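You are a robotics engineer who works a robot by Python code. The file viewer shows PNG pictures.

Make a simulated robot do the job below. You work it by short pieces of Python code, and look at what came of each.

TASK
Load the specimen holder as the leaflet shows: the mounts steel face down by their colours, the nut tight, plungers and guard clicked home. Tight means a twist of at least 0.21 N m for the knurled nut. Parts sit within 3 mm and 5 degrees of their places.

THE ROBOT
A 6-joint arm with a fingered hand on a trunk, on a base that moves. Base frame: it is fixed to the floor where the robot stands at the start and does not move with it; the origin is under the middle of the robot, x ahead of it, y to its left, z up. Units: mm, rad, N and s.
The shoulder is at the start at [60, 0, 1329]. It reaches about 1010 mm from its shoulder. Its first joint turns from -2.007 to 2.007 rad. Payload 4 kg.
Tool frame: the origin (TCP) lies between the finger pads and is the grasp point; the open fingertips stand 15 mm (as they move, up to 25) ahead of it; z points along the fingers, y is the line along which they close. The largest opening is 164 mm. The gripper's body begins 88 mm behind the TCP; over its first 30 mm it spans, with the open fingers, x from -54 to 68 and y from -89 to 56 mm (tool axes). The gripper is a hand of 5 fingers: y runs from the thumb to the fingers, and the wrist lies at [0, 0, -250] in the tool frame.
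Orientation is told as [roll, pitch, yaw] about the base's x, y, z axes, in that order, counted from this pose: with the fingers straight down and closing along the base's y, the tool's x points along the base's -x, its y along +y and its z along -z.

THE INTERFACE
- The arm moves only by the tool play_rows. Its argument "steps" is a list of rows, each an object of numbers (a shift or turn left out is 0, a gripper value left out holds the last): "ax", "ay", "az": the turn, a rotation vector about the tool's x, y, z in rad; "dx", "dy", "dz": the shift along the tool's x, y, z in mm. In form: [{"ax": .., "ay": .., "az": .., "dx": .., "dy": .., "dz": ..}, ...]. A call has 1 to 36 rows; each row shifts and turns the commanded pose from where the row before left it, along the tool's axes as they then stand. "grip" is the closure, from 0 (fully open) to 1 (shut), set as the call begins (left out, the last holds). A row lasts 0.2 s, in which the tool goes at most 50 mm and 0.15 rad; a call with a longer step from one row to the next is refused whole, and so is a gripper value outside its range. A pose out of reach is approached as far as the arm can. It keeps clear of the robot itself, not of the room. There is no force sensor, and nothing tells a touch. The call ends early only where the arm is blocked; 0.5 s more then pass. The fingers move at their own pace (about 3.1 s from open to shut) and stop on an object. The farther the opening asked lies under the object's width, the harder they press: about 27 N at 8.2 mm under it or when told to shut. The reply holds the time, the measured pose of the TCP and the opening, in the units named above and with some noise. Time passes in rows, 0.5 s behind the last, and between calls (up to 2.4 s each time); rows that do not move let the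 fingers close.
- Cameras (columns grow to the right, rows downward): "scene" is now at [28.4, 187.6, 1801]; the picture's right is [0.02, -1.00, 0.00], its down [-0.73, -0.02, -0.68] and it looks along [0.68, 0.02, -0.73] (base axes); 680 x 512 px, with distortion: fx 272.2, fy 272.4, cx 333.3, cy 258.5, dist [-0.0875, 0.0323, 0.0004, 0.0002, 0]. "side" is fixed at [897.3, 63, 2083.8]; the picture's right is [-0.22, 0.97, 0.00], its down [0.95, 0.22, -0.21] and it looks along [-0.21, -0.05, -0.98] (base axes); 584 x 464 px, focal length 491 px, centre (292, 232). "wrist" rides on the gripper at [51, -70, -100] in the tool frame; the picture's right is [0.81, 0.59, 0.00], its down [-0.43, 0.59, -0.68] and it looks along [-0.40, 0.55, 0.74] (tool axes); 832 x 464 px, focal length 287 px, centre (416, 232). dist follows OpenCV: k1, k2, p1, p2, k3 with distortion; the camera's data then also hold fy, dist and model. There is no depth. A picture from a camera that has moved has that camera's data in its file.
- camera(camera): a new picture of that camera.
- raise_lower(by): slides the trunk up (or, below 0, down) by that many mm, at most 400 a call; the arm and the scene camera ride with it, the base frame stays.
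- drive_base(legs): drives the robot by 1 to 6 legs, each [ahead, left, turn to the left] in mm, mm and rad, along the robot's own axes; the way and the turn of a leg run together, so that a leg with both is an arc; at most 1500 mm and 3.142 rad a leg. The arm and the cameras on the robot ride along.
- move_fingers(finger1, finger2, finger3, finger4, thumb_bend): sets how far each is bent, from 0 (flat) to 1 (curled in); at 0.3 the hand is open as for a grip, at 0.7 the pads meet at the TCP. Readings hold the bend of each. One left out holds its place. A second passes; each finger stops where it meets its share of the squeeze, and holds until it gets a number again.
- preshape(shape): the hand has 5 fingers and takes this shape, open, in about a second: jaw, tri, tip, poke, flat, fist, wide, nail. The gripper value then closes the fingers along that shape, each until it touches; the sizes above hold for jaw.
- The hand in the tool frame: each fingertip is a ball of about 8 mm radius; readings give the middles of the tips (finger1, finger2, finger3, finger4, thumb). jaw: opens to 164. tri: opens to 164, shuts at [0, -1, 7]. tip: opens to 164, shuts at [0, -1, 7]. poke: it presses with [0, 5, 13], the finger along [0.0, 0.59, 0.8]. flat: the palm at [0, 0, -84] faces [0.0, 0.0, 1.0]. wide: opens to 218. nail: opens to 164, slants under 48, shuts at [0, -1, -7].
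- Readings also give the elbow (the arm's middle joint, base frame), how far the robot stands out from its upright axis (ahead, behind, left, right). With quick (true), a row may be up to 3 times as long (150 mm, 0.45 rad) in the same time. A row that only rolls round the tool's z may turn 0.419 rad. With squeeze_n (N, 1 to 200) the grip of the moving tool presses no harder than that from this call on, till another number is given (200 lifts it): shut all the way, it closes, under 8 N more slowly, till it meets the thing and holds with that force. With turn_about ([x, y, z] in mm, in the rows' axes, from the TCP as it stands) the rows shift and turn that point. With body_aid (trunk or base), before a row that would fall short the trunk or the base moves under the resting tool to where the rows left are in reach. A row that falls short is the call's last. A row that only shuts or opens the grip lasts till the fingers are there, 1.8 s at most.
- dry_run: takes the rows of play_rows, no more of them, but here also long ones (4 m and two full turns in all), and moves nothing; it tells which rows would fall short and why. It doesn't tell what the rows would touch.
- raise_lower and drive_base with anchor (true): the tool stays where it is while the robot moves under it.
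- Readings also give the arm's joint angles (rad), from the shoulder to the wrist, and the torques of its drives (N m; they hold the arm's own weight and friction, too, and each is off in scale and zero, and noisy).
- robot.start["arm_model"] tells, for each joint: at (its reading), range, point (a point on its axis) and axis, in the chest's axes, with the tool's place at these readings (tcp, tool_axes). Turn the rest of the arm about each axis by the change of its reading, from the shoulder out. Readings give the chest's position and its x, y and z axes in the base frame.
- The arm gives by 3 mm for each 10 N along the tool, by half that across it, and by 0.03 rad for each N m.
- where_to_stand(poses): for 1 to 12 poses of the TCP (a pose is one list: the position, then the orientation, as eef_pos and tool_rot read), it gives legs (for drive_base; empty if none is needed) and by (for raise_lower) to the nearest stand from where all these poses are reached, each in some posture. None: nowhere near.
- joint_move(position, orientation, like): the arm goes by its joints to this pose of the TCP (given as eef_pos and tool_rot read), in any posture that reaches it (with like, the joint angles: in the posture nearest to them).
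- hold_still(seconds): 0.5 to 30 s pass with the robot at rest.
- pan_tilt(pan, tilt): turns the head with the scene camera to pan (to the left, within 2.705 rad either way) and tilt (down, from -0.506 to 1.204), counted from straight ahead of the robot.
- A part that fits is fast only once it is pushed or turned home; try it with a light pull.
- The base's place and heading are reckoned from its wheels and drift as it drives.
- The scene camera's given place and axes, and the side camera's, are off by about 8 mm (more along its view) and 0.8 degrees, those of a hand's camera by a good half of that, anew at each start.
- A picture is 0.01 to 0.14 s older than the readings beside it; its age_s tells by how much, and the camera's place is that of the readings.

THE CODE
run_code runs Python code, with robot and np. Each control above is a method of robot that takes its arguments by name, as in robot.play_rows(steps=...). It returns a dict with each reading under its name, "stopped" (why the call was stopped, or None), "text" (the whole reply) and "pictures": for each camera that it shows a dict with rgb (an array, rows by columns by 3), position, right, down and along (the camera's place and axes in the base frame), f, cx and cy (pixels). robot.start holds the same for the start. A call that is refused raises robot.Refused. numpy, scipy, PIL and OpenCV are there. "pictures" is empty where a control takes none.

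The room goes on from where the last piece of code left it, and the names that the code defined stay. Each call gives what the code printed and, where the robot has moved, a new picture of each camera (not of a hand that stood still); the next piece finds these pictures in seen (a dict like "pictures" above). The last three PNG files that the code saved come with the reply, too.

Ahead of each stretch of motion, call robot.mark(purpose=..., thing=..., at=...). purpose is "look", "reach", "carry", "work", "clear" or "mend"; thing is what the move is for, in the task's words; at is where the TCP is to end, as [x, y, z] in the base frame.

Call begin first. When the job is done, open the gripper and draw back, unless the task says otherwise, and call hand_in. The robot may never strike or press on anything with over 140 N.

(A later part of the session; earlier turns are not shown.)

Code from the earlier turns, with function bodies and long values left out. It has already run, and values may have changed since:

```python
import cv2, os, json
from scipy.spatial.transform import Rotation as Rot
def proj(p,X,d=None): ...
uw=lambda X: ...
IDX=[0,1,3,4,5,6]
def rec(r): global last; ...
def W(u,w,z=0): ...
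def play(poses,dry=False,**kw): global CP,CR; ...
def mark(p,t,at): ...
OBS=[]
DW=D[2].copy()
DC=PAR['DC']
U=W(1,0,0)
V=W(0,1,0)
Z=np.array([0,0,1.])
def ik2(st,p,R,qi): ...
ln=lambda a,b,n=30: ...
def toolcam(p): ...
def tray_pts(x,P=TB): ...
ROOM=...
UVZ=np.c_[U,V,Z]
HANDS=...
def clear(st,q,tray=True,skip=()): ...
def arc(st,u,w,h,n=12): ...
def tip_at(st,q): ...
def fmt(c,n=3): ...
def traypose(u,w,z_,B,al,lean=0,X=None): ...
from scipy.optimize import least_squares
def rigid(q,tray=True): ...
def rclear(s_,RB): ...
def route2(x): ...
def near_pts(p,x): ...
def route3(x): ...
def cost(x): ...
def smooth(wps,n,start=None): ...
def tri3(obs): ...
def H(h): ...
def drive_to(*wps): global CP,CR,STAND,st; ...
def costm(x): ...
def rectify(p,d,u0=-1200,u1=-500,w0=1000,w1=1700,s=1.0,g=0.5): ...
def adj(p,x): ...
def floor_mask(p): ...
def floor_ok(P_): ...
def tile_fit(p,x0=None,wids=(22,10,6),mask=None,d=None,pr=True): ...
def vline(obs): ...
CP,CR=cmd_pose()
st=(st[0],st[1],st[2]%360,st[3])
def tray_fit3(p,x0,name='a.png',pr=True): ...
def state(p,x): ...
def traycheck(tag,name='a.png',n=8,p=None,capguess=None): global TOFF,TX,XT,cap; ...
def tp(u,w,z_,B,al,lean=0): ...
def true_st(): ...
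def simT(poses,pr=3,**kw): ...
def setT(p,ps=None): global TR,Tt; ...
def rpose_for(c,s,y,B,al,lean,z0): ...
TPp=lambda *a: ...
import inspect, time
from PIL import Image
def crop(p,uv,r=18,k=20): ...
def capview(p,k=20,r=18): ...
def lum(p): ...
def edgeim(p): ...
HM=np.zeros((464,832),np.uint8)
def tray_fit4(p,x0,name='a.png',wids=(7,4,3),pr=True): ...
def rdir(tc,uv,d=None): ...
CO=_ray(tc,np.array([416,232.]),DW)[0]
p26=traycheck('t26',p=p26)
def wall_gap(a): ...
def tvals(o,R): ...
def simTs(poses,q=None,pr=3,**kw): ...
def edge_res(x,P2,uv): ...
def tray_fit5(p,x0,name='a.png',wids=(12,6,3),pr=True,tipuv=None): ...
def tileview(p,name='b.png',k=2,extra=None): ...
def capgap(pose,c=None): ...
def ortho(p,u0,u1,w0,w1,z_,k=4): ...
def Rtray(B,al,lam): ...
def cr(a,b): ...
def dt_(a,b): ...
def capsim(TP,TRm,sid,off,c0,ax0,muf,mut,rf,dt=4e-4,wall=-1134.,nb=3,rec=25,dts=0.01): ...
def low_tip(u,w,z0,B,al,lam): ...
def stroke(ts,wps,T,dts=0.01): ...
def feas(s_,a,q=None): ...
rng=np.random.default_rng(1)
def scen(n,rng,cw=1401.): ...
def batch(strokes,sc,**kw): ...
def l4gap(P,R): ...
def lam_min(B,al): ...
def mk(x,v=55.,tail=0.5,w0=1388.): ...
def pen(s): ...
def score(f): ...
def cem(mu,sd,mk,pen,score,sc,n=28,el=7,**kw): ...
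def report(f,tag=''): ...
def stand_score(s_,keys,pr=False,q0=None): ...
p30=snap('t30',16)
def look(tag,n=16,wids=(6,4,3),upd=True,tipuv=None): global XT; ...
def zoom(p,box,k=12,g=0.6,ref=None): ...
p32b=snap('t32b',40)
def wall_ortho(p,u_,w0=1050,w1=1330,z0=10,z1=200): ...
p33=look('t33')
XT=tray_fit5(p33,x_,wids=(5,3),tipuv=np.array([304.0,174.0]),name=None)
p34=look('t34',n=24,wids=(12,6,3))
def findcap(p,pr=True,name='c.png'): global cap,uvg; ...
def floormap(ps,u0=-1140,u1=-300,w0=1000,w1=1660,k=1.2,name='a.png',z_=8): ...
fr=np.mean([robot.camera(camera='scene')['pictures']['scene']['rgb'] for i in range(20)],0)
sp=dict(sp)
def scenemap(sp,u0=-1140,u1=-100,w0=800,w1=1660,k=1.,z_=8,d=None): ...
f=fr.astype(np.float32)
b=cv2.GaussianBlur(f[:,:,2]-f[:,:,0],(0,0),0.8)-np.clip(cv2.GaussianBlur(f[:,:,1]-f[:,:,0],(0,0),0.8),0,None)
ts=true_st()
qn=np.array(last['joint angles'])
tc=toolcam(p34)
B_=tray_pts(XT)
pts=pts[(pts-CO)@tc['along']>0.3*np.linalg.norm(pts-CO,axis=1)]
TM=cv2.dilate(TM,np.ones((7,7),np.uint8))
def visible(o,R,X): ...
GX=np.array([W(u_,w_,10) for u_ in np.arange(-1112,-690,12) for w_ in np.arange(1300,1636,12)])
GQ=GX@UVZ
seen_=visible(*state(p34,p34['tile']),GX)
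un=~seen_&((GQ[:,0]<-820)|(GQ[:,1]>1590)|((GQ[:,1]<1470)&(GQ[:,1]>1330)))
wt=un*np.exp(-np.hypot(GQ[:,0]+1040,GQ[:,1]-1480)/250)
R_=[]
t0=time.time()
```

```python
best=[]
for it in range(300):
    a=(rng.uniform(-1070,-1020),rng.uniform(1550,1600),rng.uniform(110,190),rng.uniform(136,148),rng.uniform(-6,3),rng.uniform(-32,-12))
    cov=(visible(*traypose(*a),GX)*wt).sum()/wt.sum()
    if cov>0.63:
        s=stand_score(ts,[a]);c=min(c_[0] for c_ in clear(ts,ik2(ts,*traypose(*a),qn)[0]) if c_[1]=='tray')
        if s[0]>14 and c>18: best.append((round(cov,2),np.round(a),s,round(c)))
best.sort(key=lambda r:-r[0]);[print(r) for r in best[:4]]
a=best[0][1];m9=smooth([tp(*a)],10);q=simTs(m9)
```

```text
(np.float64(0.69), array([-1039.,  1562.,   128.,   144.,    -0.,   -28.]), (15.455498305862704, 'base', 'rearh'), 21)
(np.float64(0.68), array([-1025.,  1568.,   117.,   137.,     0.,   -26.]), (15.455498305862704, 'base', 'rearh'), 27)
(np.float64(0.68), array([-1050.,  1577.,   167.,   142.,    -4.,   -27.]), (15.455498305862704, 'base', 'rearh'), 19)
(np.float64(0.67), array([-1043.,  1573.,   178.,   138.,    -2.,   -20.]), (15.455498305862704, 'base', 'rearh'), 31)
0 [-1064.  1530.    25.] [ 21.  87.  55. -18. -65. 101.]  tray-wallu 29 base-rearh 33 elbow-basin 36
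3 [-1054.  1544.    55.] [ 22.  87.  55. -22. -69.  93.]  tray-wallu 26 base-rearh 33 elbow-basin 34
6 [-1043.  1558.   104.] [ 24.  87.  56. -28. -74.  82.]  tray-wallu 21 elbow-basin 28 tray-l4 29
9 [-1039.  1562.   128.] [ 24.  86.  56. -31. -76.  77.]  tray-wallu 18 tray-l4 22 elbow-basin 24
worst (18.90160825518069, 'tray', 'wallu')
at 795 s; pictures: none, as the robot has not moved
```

```python
m9=smooth([tp(-1032,1565,122,141,0,-27)],10);q=simTs(m9,pr=0)
mark('look','guard cap',m9[-1][0])
play(m9)
p35=look('t35',n=24,wids=(20,10,5,3))
findcap(p35);tileview(p35)
```

```text
worst (23.876012582641806, 'tray', 'wallu')
t 797.9 cmd [-1304.48   797.5    230.09] err [-0.02  0.5   1.21] rot err mrad [ 3.97 -1.65  4.16] w 5.2
t35 268 cam in cmd [  51.88  -70.69 -100.38] rot [ 2.23 -2.   -2.3 ]
tray in hand [-17.8  -1.5   6.7] [ -1.62 -18.07  -0.01] n [17 13 17  6] res 0.33 tip [-227.8    7.1  288. ] [300.  166.4]
t35 tiles 21 shift uwz [ 4.9 10.1 -1.3] rot mrad [-1.1  1.6 -0.7] res 0.01
tip [-1038.   1572.5   136.8   142.1    -3.3   -29.2] lowest 136.8 moment 4.06 [ 23.  86.   0.  59. -26. -76.  74.] [  1.2 -35.    0.1 -13.8   1.1  -3.7  -0.1]
blue 0.9 (np.int64(706), np.int64(446))
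at 798 s; pictures: scene, wrist, side, a.png, b.png
```

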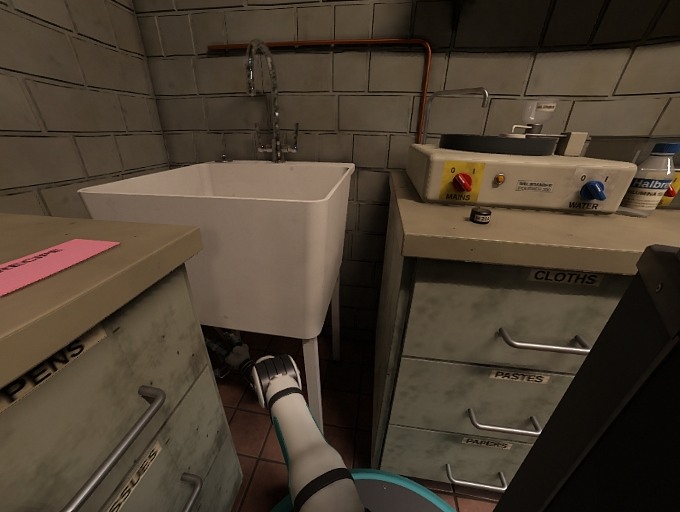

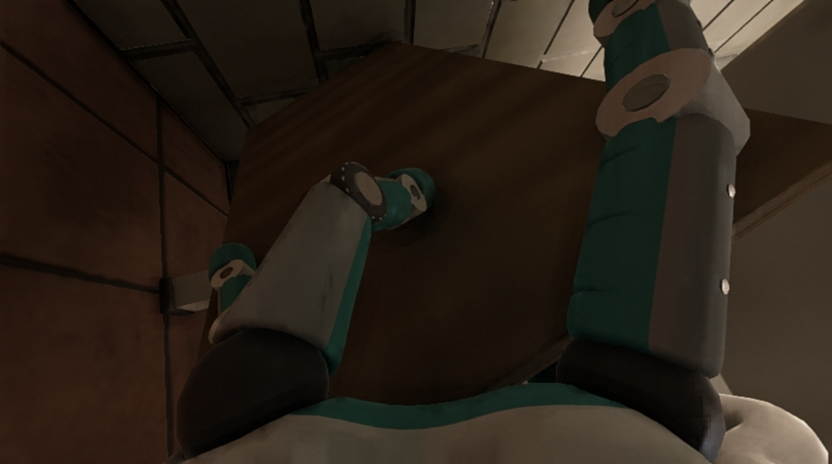

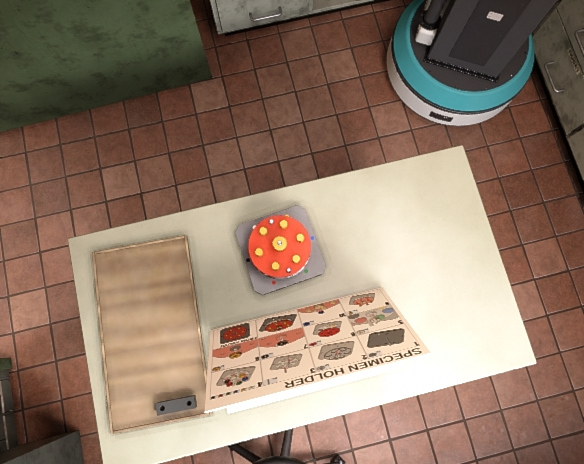

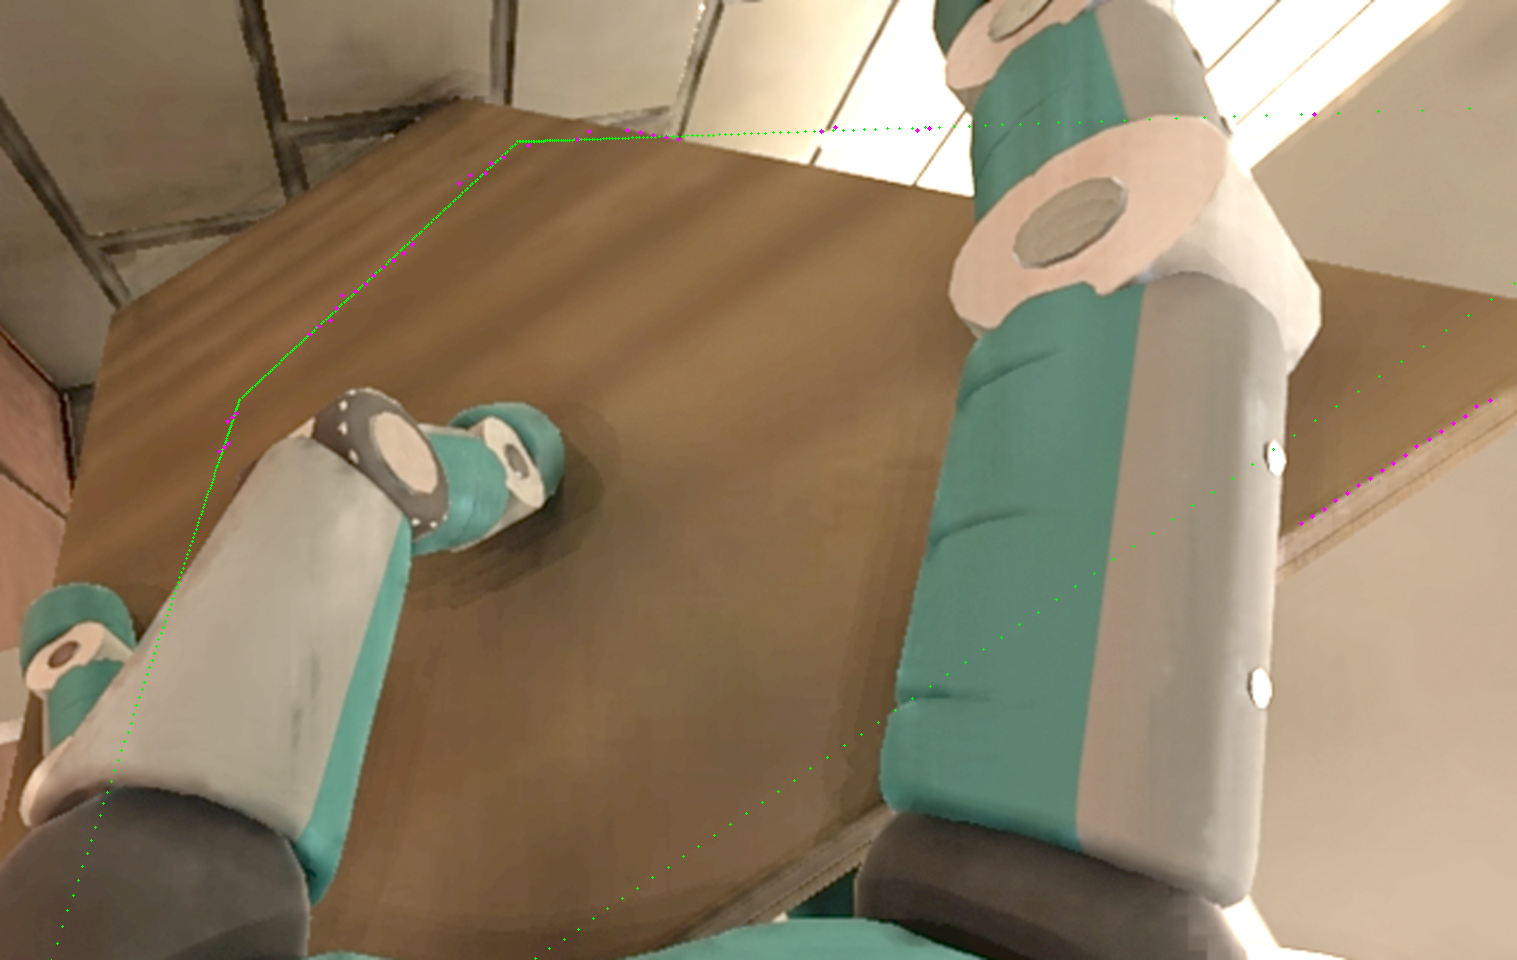

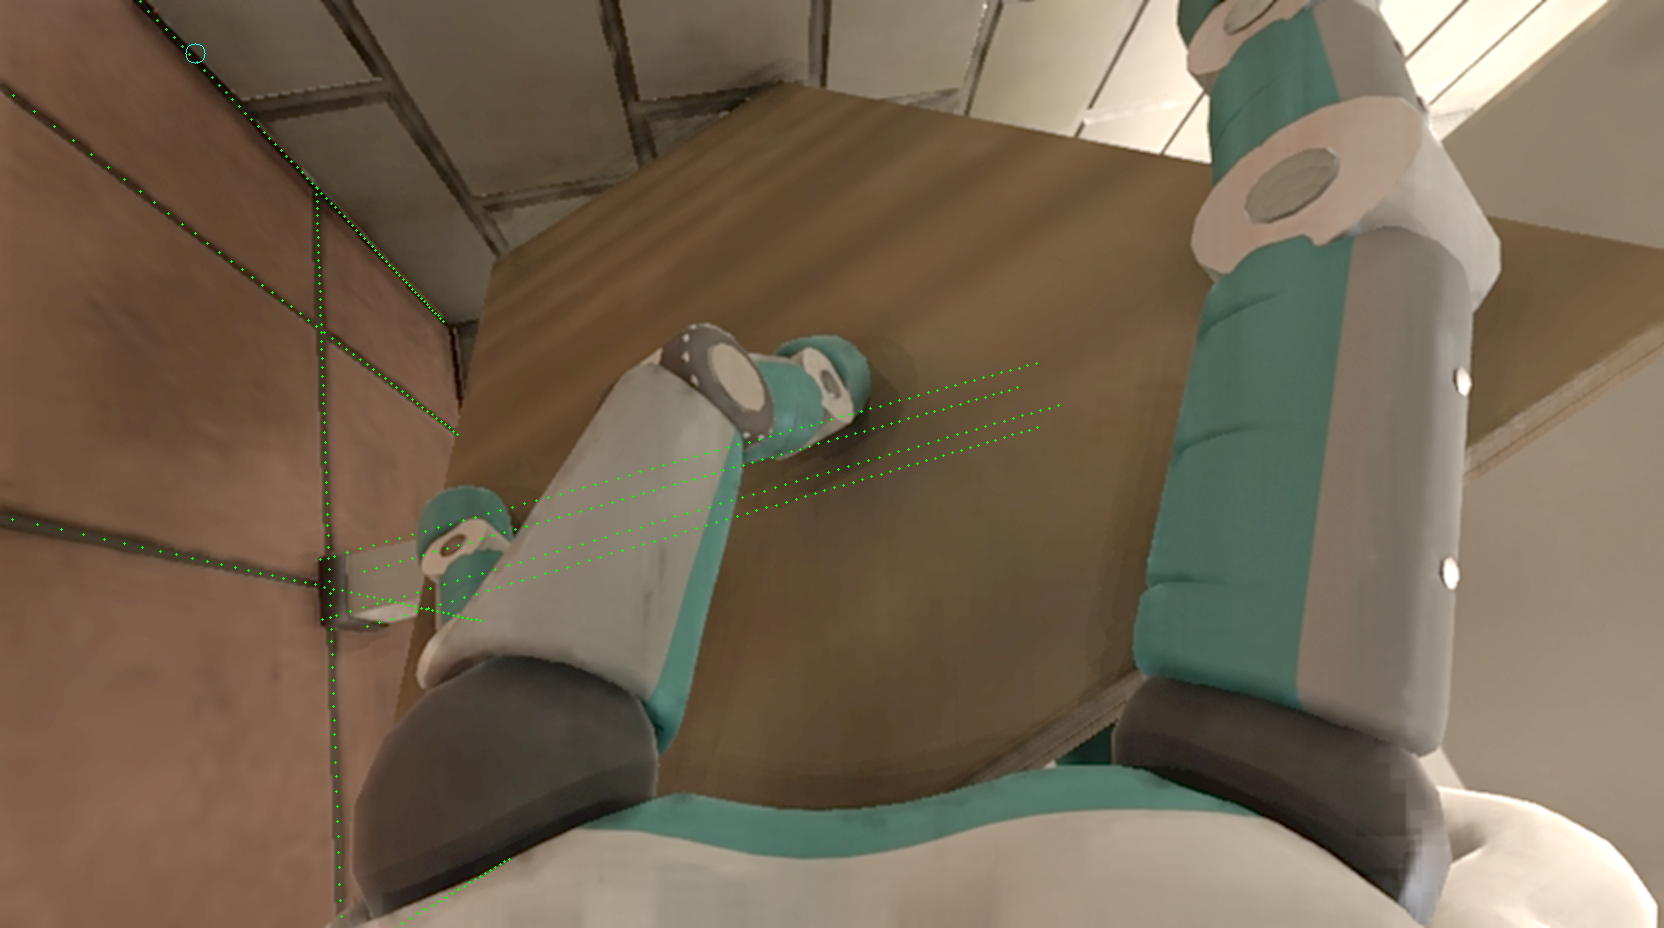

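```python
def tray_pick(p,tipuv,upuv,x0):
    tc=toolcam(p);ty=p['read']['fingertips'][4][1]+5
    r=lambda x:np.r_[(proj(tc,tray_pts(x)[2:],DW)-[upuv,tipuv]).ravel(),(x[:3]-[x0[0],ty,x0[2]])/[5,1,3]]
    return least_squares(r,x0,x_scale=[1,1,1,.01,.01,.01]).x
x_=tray_pick(p35,(247.1,131.3),(393.8,40.8),p34['XT']);print(x_[:3],np.degrees(x_[3:]))
XT=tray_fit5(p35,x_,wids=(16,8,4,3));p35['XT']=XT.copy();x=tile_fit(p35);v=tvals(*state(p35,x));print(v.round(1))
o,R=state(p35,x);print(((o+tray_pts(XT)@R.T)@UVZ).round(0),last['fingertips'])
floormap([p35],u1=-500,w0=1200,k=2,name='b.png')
def sceneshot(n=20):
    ps=[robot.camera(camera='scene')['pictures']['scene'] for i in range(n)];sp=dict(ps[0]);sp['rgb']=np.mean([a['rgb'] for a in ps],0);return sp
sp35=sceneshot();Image.fromarray(scenemap(sp35)).save('c.png')
```

```text
[-10.42  -1.57   6.36] [  6.27 -21.63  12.67]
tray in hand [-11.3  -4.5   6.8] [  6.22 -22.14  11.84] n [19 48 33 47] res 0.19 tip [-233.1  -72.   269.9] [245.  132.8]
t35 tiles 20 shift uwz [ 4.9 10.  -1.3] rot mrad [-1.1  1.6 -0.7] res 0.02
[-1065.   1513.5    87.9   149.1     4.5   -18.8]
[[ -708.  1300.   121.]
 [ -761.  1245.   337.]
 [-1118.  1459.   304.]
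 [-1065.  1513.    88.]] [[88.8, -28.4, 5.4], [1.5, 10.8, 5.0], [-10.4, 8.9, 5.7], [-100.3, -34.6, 0.3], [-0.5, -6.6, 6.4]]
at 798 s; pictures: a.png, b.png, c.png
```

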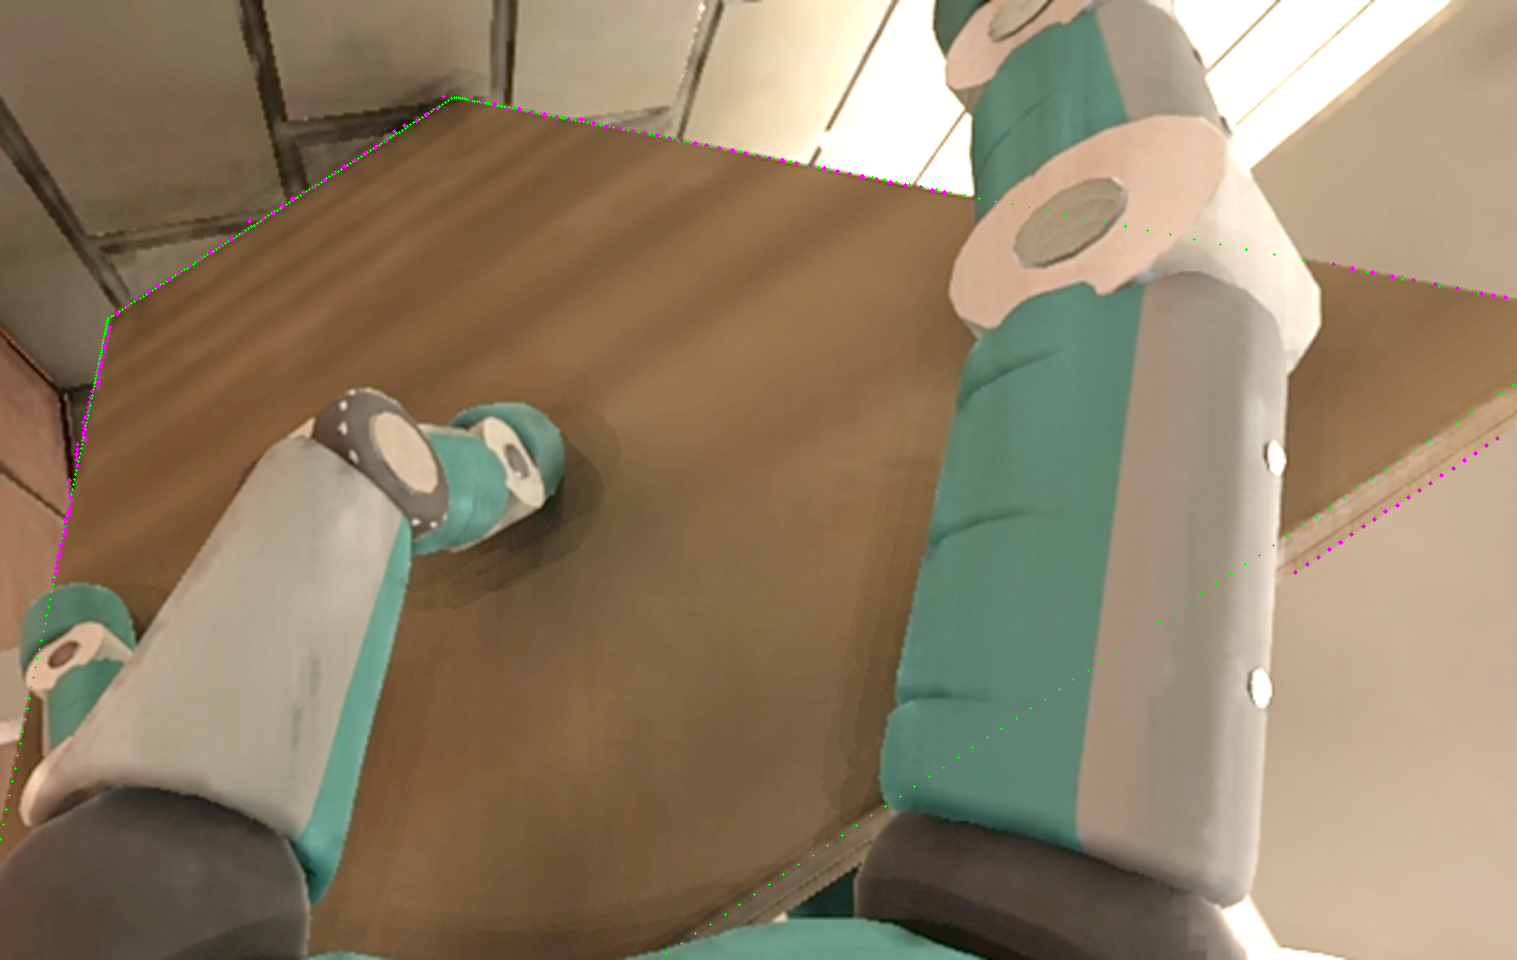

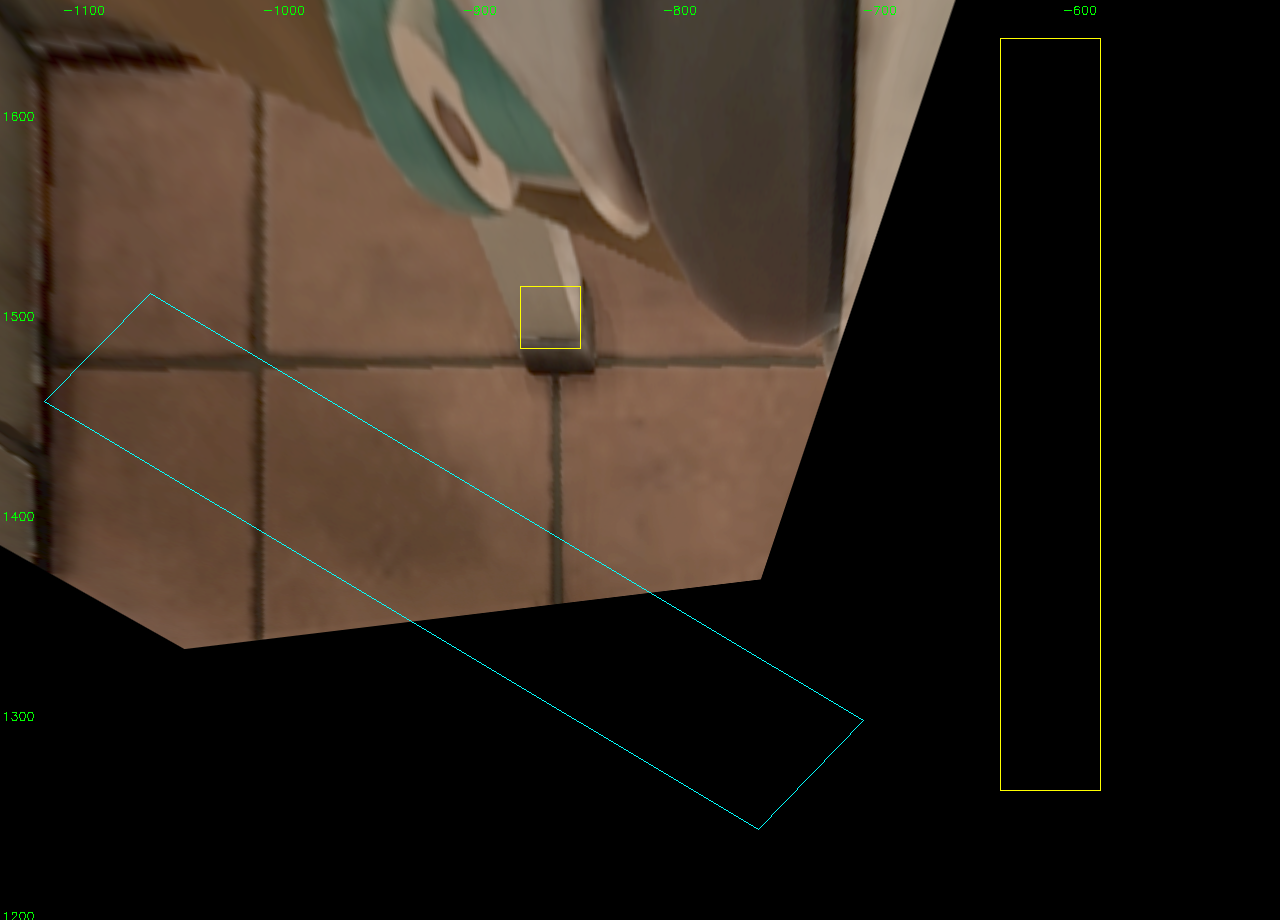

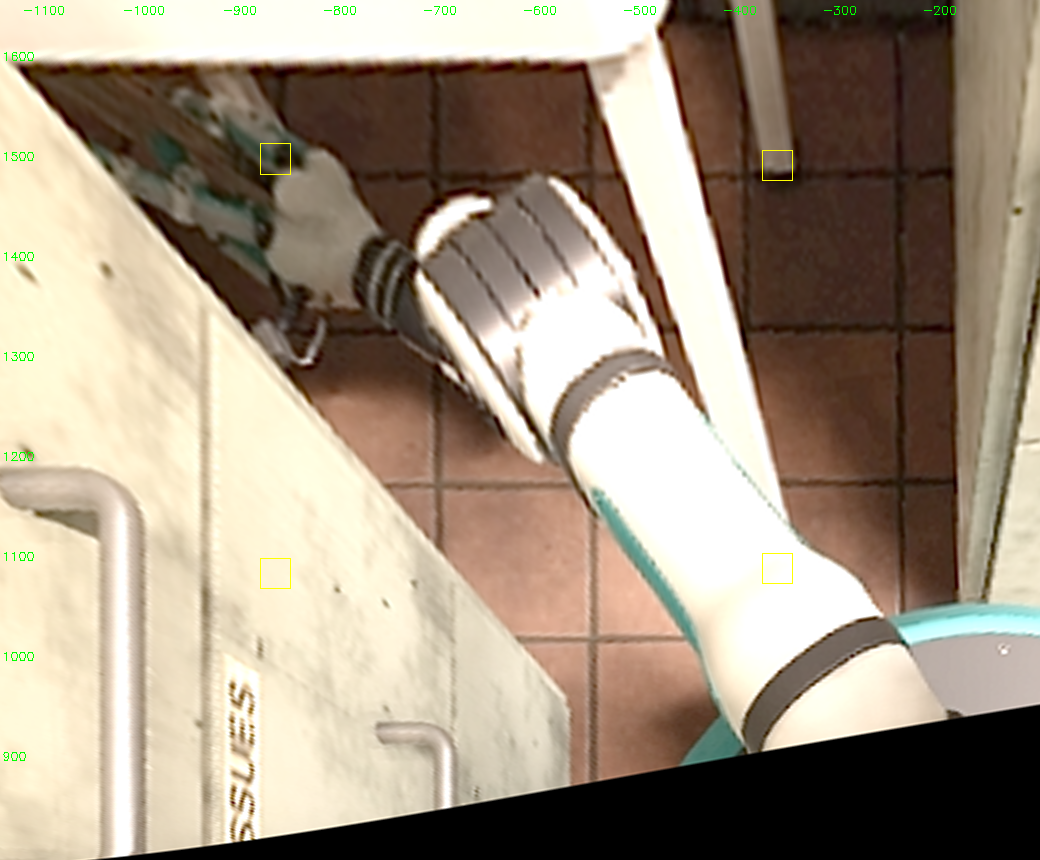

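```python
setT(p35,[p33,p34,p35]);ts=true_st();qn=np.array(last['joint angles']);RB=rigid(qn);print(np.round(ts,1),rclear(ts,RB))
for du,dw,dh in ((110,-90,0),(120,-80,0),(100,-100,0),(100,-110,-3),(130,-120,-2),(150,-140,-3)):
    s1=(ts[0]+du,ts[1]+dw,ts[2]+dh,ts[3]);print((du,dw,dh),[(round(r[0]),str(r[1]),r[2]) for r in [rclear(s_,RB) for s_ in arc(ts,*s1[:3],4)]],tip_at(s1,qn).round(0))
print(uw(np.array(sp35['position'])))
```

```text
[-173.4  667.5  148.5  472.4] (np.float64(1.7665876553990074), np.str_('tray'), 'wallu')
(110, -90, 0) [(29, 'tray', 'wallu'), (30, 'fore0', 'l1'), (27, 'fore', 'l1'), (20, 'fore', 'l1')] [-957. 1424.   95.]
(120, -80, 0) [(32, 'tray', 'wallu'), (23, 'fore0', 'l1'), (16, 'fore', 'l1'), (6, 'fore', 'l1')] [-947. 1434.   95.]
(100, -100, 0) [(27, 'tray', 'wallu'), (37, 'fore0', 'l1'), (38, 'fore', 'l1'), (34, 'fore', 'l1')] [-967. 1414.   95.]
(100, -110, -3) [(36, 'fore0', 'l1'), (25, 'fore0', 'l1'), (19, 'fore', 'l1'), (9, 'fore', 'l1')] [-922. 1450.   95.]
(130, -120, -2) [(34, 'fore0', 'l1'), (24, 'fore0', 'l1'), (14, 'fore', 'l1'), (2, 'fore', 'l1')] [-907. 1425.   95.]
(150, -140, -3) [(31, 'fore0', 'l1'), (19, 'fore', 'l1'), (3, 'fore', 'l1'), (-19, 'wrist', 'l1')] [-872. 1420.   95.]
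[-238.56  572.03  979.  ]
at 798 s; pictures: none, as the robot has not moved
```

```python
mark('look','guard cap',CP+W(100,-100,0))
drive_to((st[0]+100,st[1]-100,st[2]))
p36=look('t36',n=24,wids=(10,5,3));findcap(p36);setT(p36,[p34,p35,p36]);ts=true_st()
floormap([p36],u1=-400,w0=1100,k=1.6,name='b.png')
sp36=sceneshot(30);Image.fromarray(scenemap(sp36,k=1.2)).save('c.png')
```

```text
stand [-81.  565.5 148.9 471.4] t 799.8
t36 269 cam in cmd [  53.19  -69.74 -101.41] rot [-0.34 -4.83 -0.71]
tray in hand [-12.3  -5.3  11. ] [  6.28 -21.97  11.96] n [19 48 33 48] res 0.11 tip [-233.3  -73.3  274.8] [245.6 130.6]
t36 tiles 34 shift uwz [ 3.2  6.8 -0.9] rot mrad [-1.6  2.  -3.2] res 0.25
tip [-978.6 1414.3   89.4  149.3    4.4  -18.7] lowest 89.4 moment 3.98 [ 23.  86.   0.  59. -26. -76.  74.] [  1.2 -35.3   0.9 -13.2   1.   -3.6  -0.1]
blue 14.1 (np.int64(724), np.int64(287))
cap [-690.3  935.9] [724.4 287.3]
at 800 s; pictures: scene, wrist, side, a.png, b.png, c.png
```

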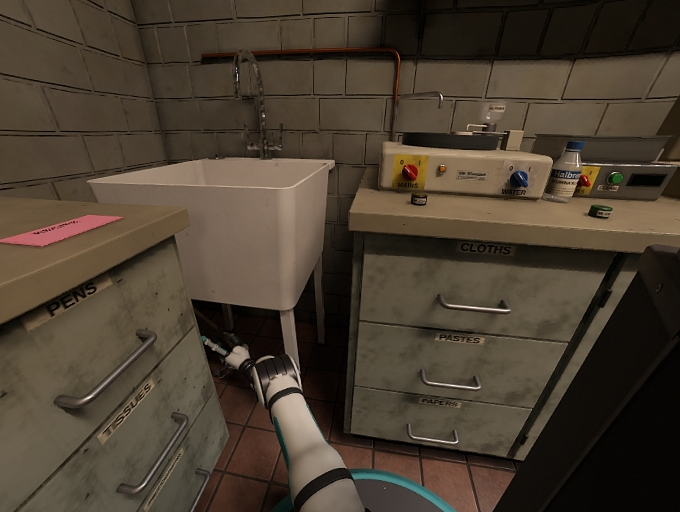

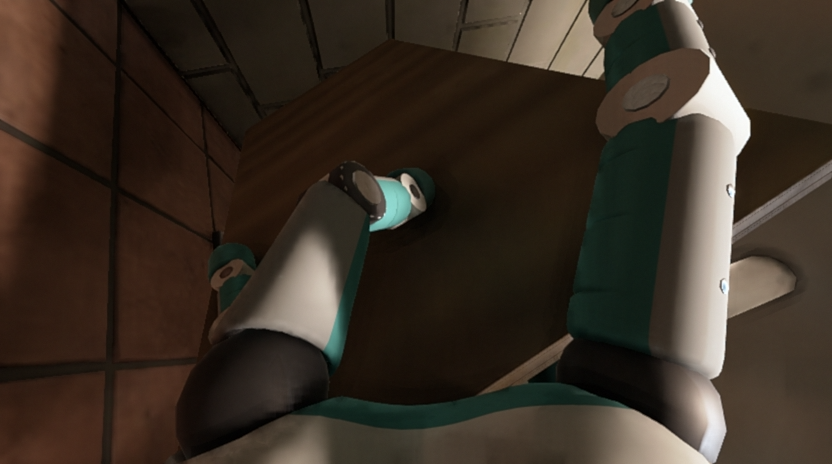

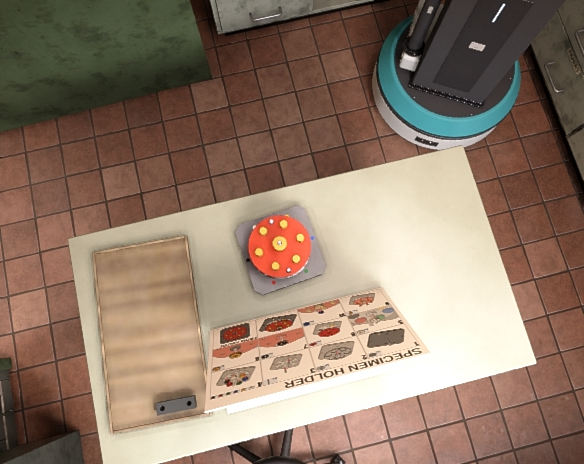

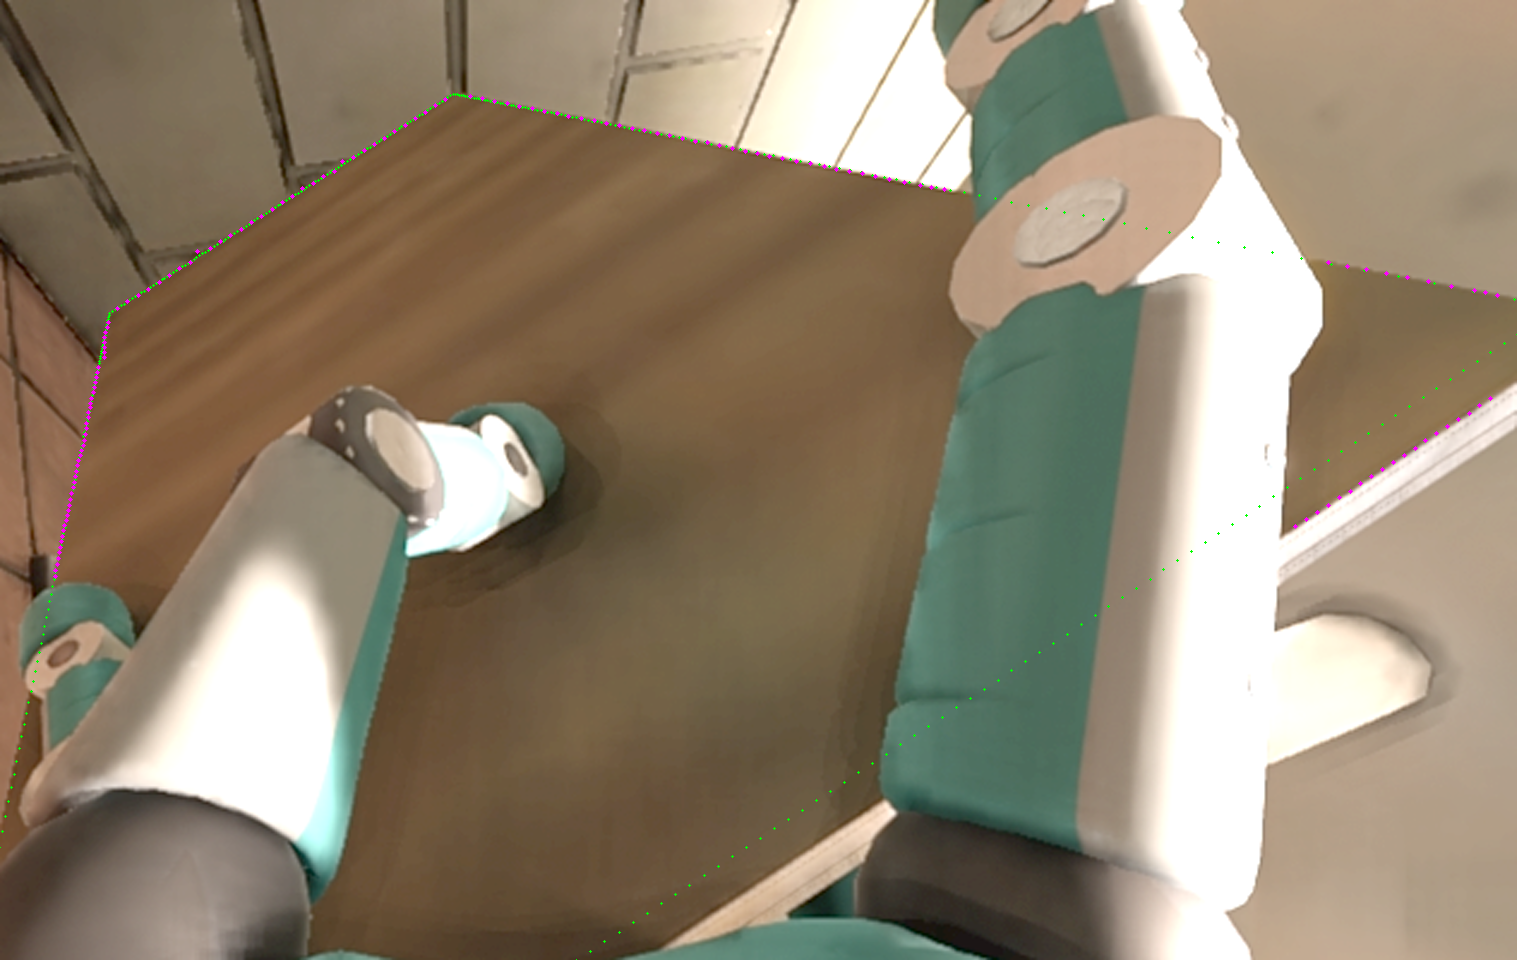

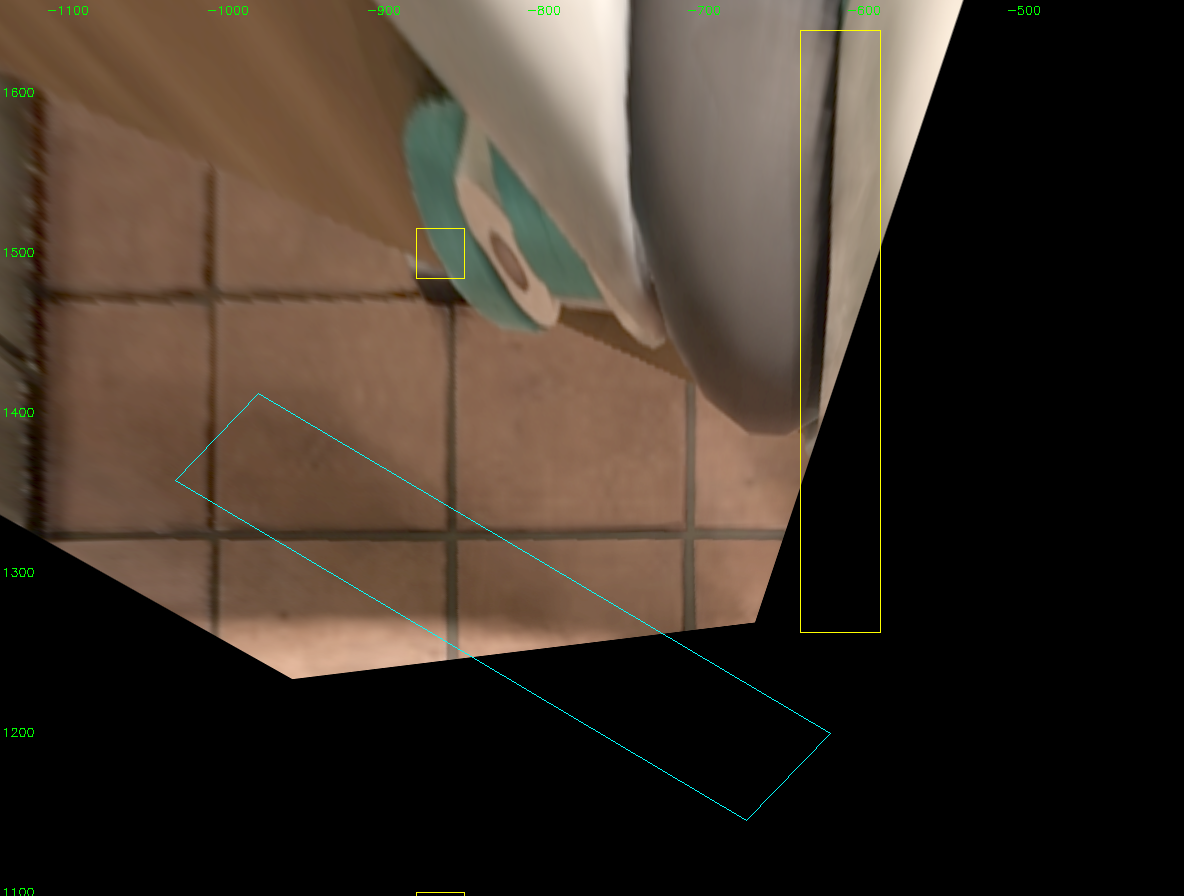

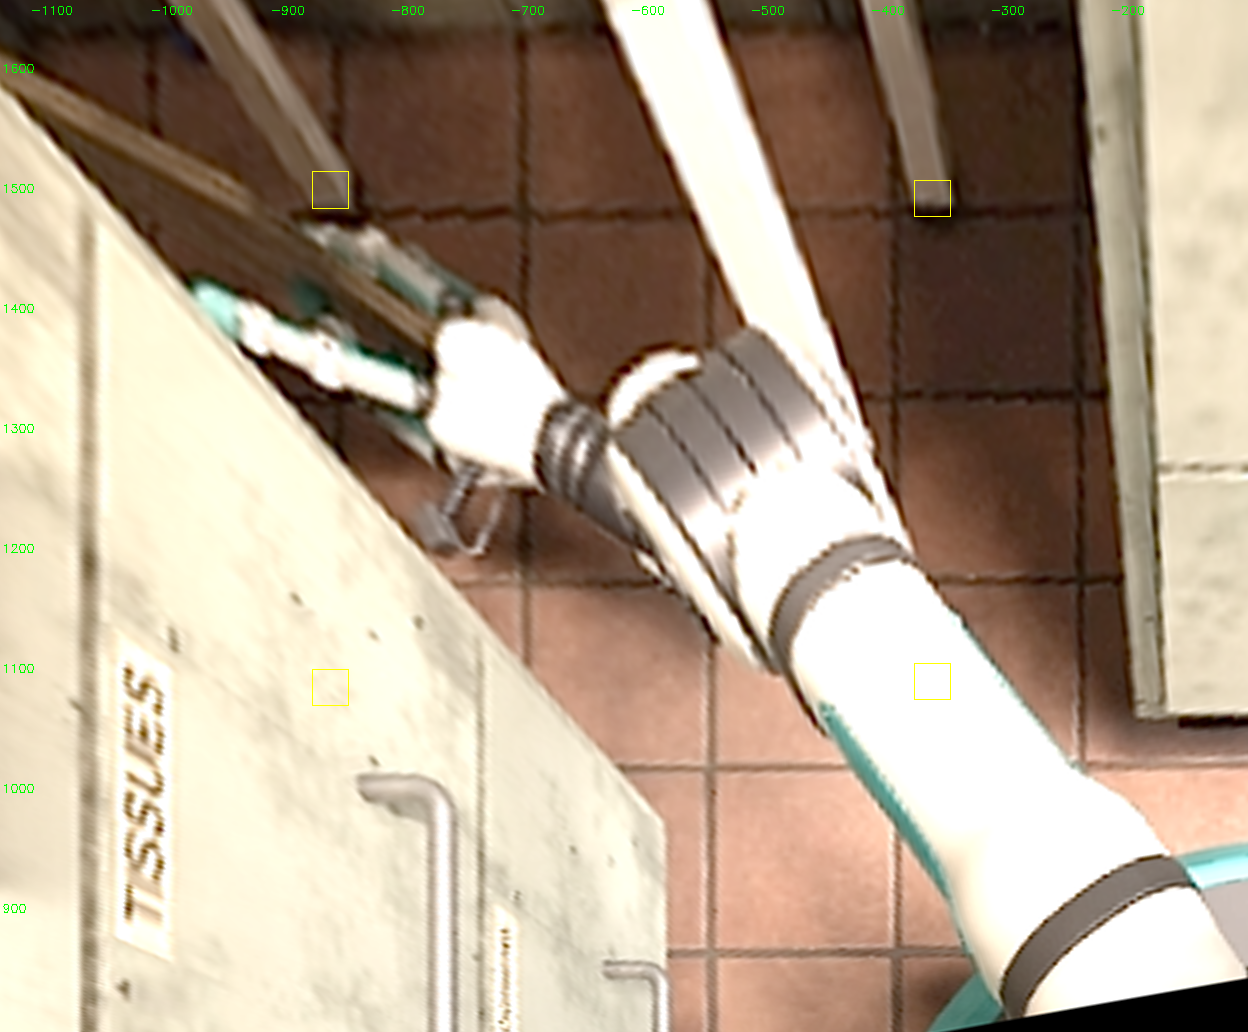

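```python
sp36=sceneshot(60);f=sp36['rgb'].astype(np.float32);b=cv2.GaussianBlur(f[:,:,2]-f[:,:,0],(0,0),0.7)
uv0=proj(sp36,((W(-988,1622,8)-Tt)@TR)[None],DC)[0];x,y=uv0.astype(int);print(uv0);print(b[y-4:y+5,x-4:x+5].round(0))
Image.fromarray(zoom(sp36,(x-30,y-20,x+30,y+25),16,0.7)).save('a.png')
print([(p['read']['time_s'],np.degrees(p['XT'][3:]).round(0).tolist()) for p in OBS[234:] if p.get('XT') is not None][::2])
print({k:v for k,v in last.items() if 'bend' in k or 'finger' in k});print(HANDS.round(0))
```

```text
[220.6  312.18]
[[ -2.  -2.  -2.  -2.  -3.  -4.  -8. -12. -13.]
 [ -2.  -2.  -2.  -2.  -2.  -3.  -7. -11. -12.]
 [ -2.  -2.  -2.  -1.  -1.  -2.  -6.  -9. -11.]
 [ -3.  -3.  -2.  -1.  -1.  -1.  -5.  -8. -11.]
 [ -4.  -4.  -4.  -3.  -1.  -1.  -4.  -8. -10.]
 [ -6.  -6.  -5.  -4.  -3.  -3.  -4.  -8. -10.]
 [ -7.  -7.  -7.  -6.  -5.  -5.  -6.  -8. -10.]
 [ -8.  -8.  -8.  -7.  -7.  -7.  -8.  -9. -10.]
 [ -8.  -8.  -8.  -8.  -8.  -8.  -9. -10. -11.]]
[(723.7, [-0.0, -11.0, 1.0]), (729.9, [-2.0, -15.0, -0.0]), (734.7, [-2.0, -15.0, -0.0]), (749.0, [-9.0, -4.0, -2.0]), (751.2, [-2.0, -16.0, -0.0]), (757.6, [-2.0, -16.0, -1.0]), (765.2, [-2.0, -17.0, -2.0]), (768.0, [-3.0, -17.0, -2.0]), (771.4, [-3.0, -17.0, -2.0]), (775.9, [-5.0, -18.0, -3.0]), (780.2, [-4.0, -18.0, -3.0]), (786.0, [-5.0, -19.0, -4.0]), (787.3, [-5.0, -19.0, -3.0]), (795.4, [-1.0, -21.0, 2.0]), (799.8, [6.0, -22.0, 12.0])]
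{'bend': [0.27, 0.7, 0.68, 0.17, 0.69], 'fingertips': [[88.8, -28.4, 5.4], [0.9, 10.9, 6.2], [-9.8, 9.1, 6.1], [-100.3, -34.6, 0.3], [0.1, -6.5, 5.3]]}
[[   0.    0. -100.   58.]
 [   0.    0. -140.   45.]
 [   0.    0. -180.   42.]
 [   0.    0. -215.   45.]
 [  51.  -70. -105.   22.]
 [  30.  -45. -135.   22.]
 [  95.  -31.    0.   12.]
 [  70.  -24.  -40.   14.]
 [-100.  -32.    0.   12.]
 [ -72.  -24.  -40.   14.]
 [   0.  -50.  -35.   14.]
 [  28.   40.  -35.   14.]
 [ -28.   40.  -35.   14.]
 [   0.    0.    0.   18.]]
at 800 s; pictures: a.png
```

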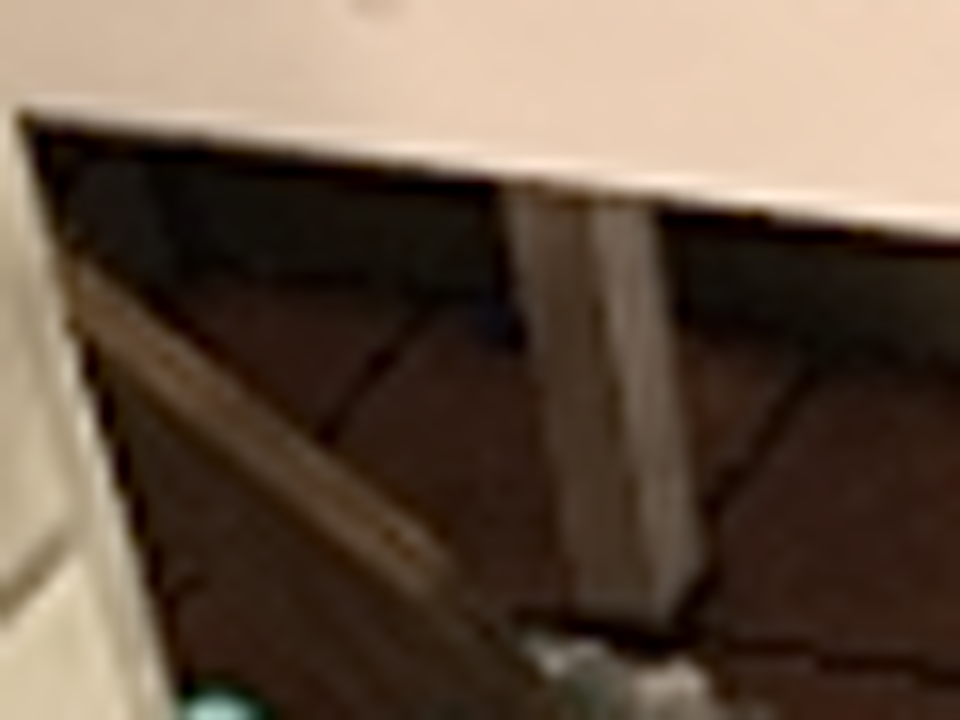

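```python
ROOM['wallw'][0][1]=1636.
XTf=tray_fit5(p36,p35['XT'],wids=(5,3),name=None);XTf=(XTf*0+p35['XT']);XT=XTf.copy()
def stand_score(s_,keys,pr=False,q0=None,skipw=('wallu','wallw')):
    q=qn if q0 is None else q0;worst=(1e9,)
    for a in keys:
        q,e=ik2(s_,*traypose(*a),q);c=[(d-(12 if k=='base' else 0),k,m) for d,k,m in clear(s_,q) if not(k=='tray' and m in skipw)];c.sort()
        c0=min(c[0],(60-30*e,'ik',''),((np.degrees(q[3])-14)*2,'j4',''),((80-abs(np.degrees(q[5])))*5,'j6',''),((172-abs(np.degrees(q[6])))*5,'j7',''))
        if pr: print(np.round(a),np.degrees(q[IDX]).round(0),'e%.0f'%e,fmt(c))
        worst=min(worst,c0)
    return (round(float(worst[0])),)+worst[1:]
from scipy.optimize import minimize
def best_stand(keys,starts=((-170,665,149),),**kw):
    out=[]
    for s0 in starts:
        r=minimize(lambda s:-stand_score((*s[:2],s[2]/2,471.5),keys,**kw)[0]+1e-3*np.abs(s-[s0[0],s0[1],s0[2]*2]).sum(),[s0[0],s0[1],s0[2]*2],method='Nelder-Mead',options=dict(maxfev=45,initial_simplex=np.array([s0[0],s0[1],s0[2]*2])+np.r_[np.zeros((1,3)),np.diag([30,-25,40])]))
        s_=(*r.x[:2].round(),round(r.x[2]/2),471.5);out.append((stand_score(s_,keys,**kw),tuple(float(a) for a in s_)))
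    return max(out)
t0=time.time()
for nm,X in (('flopped',XTf),('nominal',np.r_[-8,-2.5,5,np.radians([-2,-21,0])]),('reseated',np.r_[-8,-2.5,5,np.radians([-2,-10,0])])):
    XT=X
    for B,al,lam in ((118,7,-14),(123,7,-11),(128,7,-10)):
        print(nm,(B,al,lam),best_stand([(-972,1629,5,B,al,lam)]))
XT=XTf.copy();print(time.time()-t0)
```

```text
tray in hand [-10.5  -4.4   6.9] [  6.42 -22.05  11.98] n [ 0 48 33 48] res 0.19 tip [-231.6  -73.3  270.3] [244.9 131.4]
flopped (118, 7, -14) ((1, 'fore0', 'rear'), (-154.0, 688.0, 128.0, 471.5))
flopped (123, 7, -11) ((-6, 'tray', 'l4'), (-170.0, 665.0, 149.0, 471.5))
flopped (128, 7, -10) ((-17, 'tray', 'l4'), (-170.0, 665.0, 149.0, 471.5))
nominal (118, 7, -14) ((5, 'fore0', 'rear'), (-150.0, 674.0, 148.0, 471.5))
nominal (123, 7, -11) ((-6, 'tray', 'l4'), (-170.0, 665.0, 149.0, 471.5))
nominal (128, 7, -10) ((-17, 'tray', 'l4'), (-170.0, 665.0, 149.0, 471.5))
reseated (118, 7, -14) ((5, 'fore0', 'rear'), (-137.0, 675.0, 136.0, 471.5))
reseated (123, 7, -11) ((-6, 'tray', 'l4'), (-170.0, 665.0, 149.0, 471.5))
reseated (128, 7, -10) ((-17, 'tray', 'l4'), (-170.0, 665.0, 149.0, 471.5))
10.898548126220703
at 800 s; pictures: none, as the robot has not moved
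```

```python
def mkXT(hp,pit,yaw=-2,D=88):
    "pinch hp over the lower edge and D from the rear end"
    rv=np.radians([yaw,pit,0]);Rr=Rot.from_rotvec(rv).as_matrix();loc=np.array([hp-114.5,0,D-84-7.]);return np.r_[-Rr@loc+[0,-2.5,0],rv]
for X in (p26['XT'],p32b['XT'],p34['XT'],XTf):
    Rr=Rot.from_rotvec(X[3:]).as_matrix();loc=-Rr.T@X[:3];print('pinch height %.1f  D %.1f'%(loc[0]+114.5,loc[2]+91),np.degrees(X[3:]).round(0))
for hp,pit in ((126,-12),(150,-12),(175,-12),(150,-16),(175,-16),(175,-21)):
    XT=mkXT(hp,pit)
    for B in (121,):
        a=(-993,1629,21,B,-1,0);r=best_stand([a],starts=((-160,670,149),));print(hp,pit,B,r,'tip px',proj(tc,tray_pts(XT)[3:],DW)[0].round(0));stand_score(r[1],[a],True)
XT=XTf.copy()
```

```text
pinch height 118.9  D 85.0 [ -3. -17.  -2.]
pinch height 119.5  D 82.8 [ -5. -19.  -3.]
pinch height 123.0  D 78.9 [ -1. -21.   2.]
pinch height 122.9  D 80.0 [  6. -22.  12.]
126 -12 121 ((12, 'fore0', 'rear'), (-160.0, 670.0, 149.0, 471.5)) tip px [319. 150.]
[-993 1629   21  121   -1    0] [ 12. 105.  30.  16. -59.  78.] e0 fore0-rear 11 tray-l4 11 base-left 20
150 -12 121 ((12, 'tray', 'l4'), (-159.0, 676.0, 149.0, 471.5)) tip px [308. 159.]
[-993 1629   21  121   -1    0] [ 11.  98.  41.  16. -63.  79.] e0 tray-l4 11 fore0-rear 11 elbow-rear 12
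175 -12 121 ((11, 'fore0', 'rear'), (-152.0, 668.0, 149.0, 471.5)) tip px [296. 170.]
[-993 1629   21  121   -1    0] [ 11.  95.  43.  16. -62.  79.] e0 fore0-rear 11 tray-l4 11 elbow-rear 16
150 -16 121 ((12, 'tray', 'l4'), (-160.0, 670.0, 149.0, 471.5)) tip px [296. 171.]
[-993 1629   21  121   -1    0] [ 12. 105.  30.  15. -63.  78.] e0 tray-l4 11 fore0-rear 11 base-left 20
175 -16 121 ((12, 'tray', 'l4'), (-159.0, 673.0, 148.0, 471.5)) tip px [285. 182.]
[-993 1629   21  121   -1    0] [ 10.  97.  40.  15. -66.  79.] e0 tray-l4 11 fore0-rear 12 elbow-rear 13
175 -21 121 ((12, 'tray', 'l4'), (-160.0, 670.0, 149.0, 471.5)) tip px [270. 198.]
[-993 1629   21  121   -1    0] [ 12. 106.  25.  14. -65.  78.] e0 tray-l4 11 fore0-rear 13 base-left 20
at 800 s; pictures: none, as the robot has not moved
```

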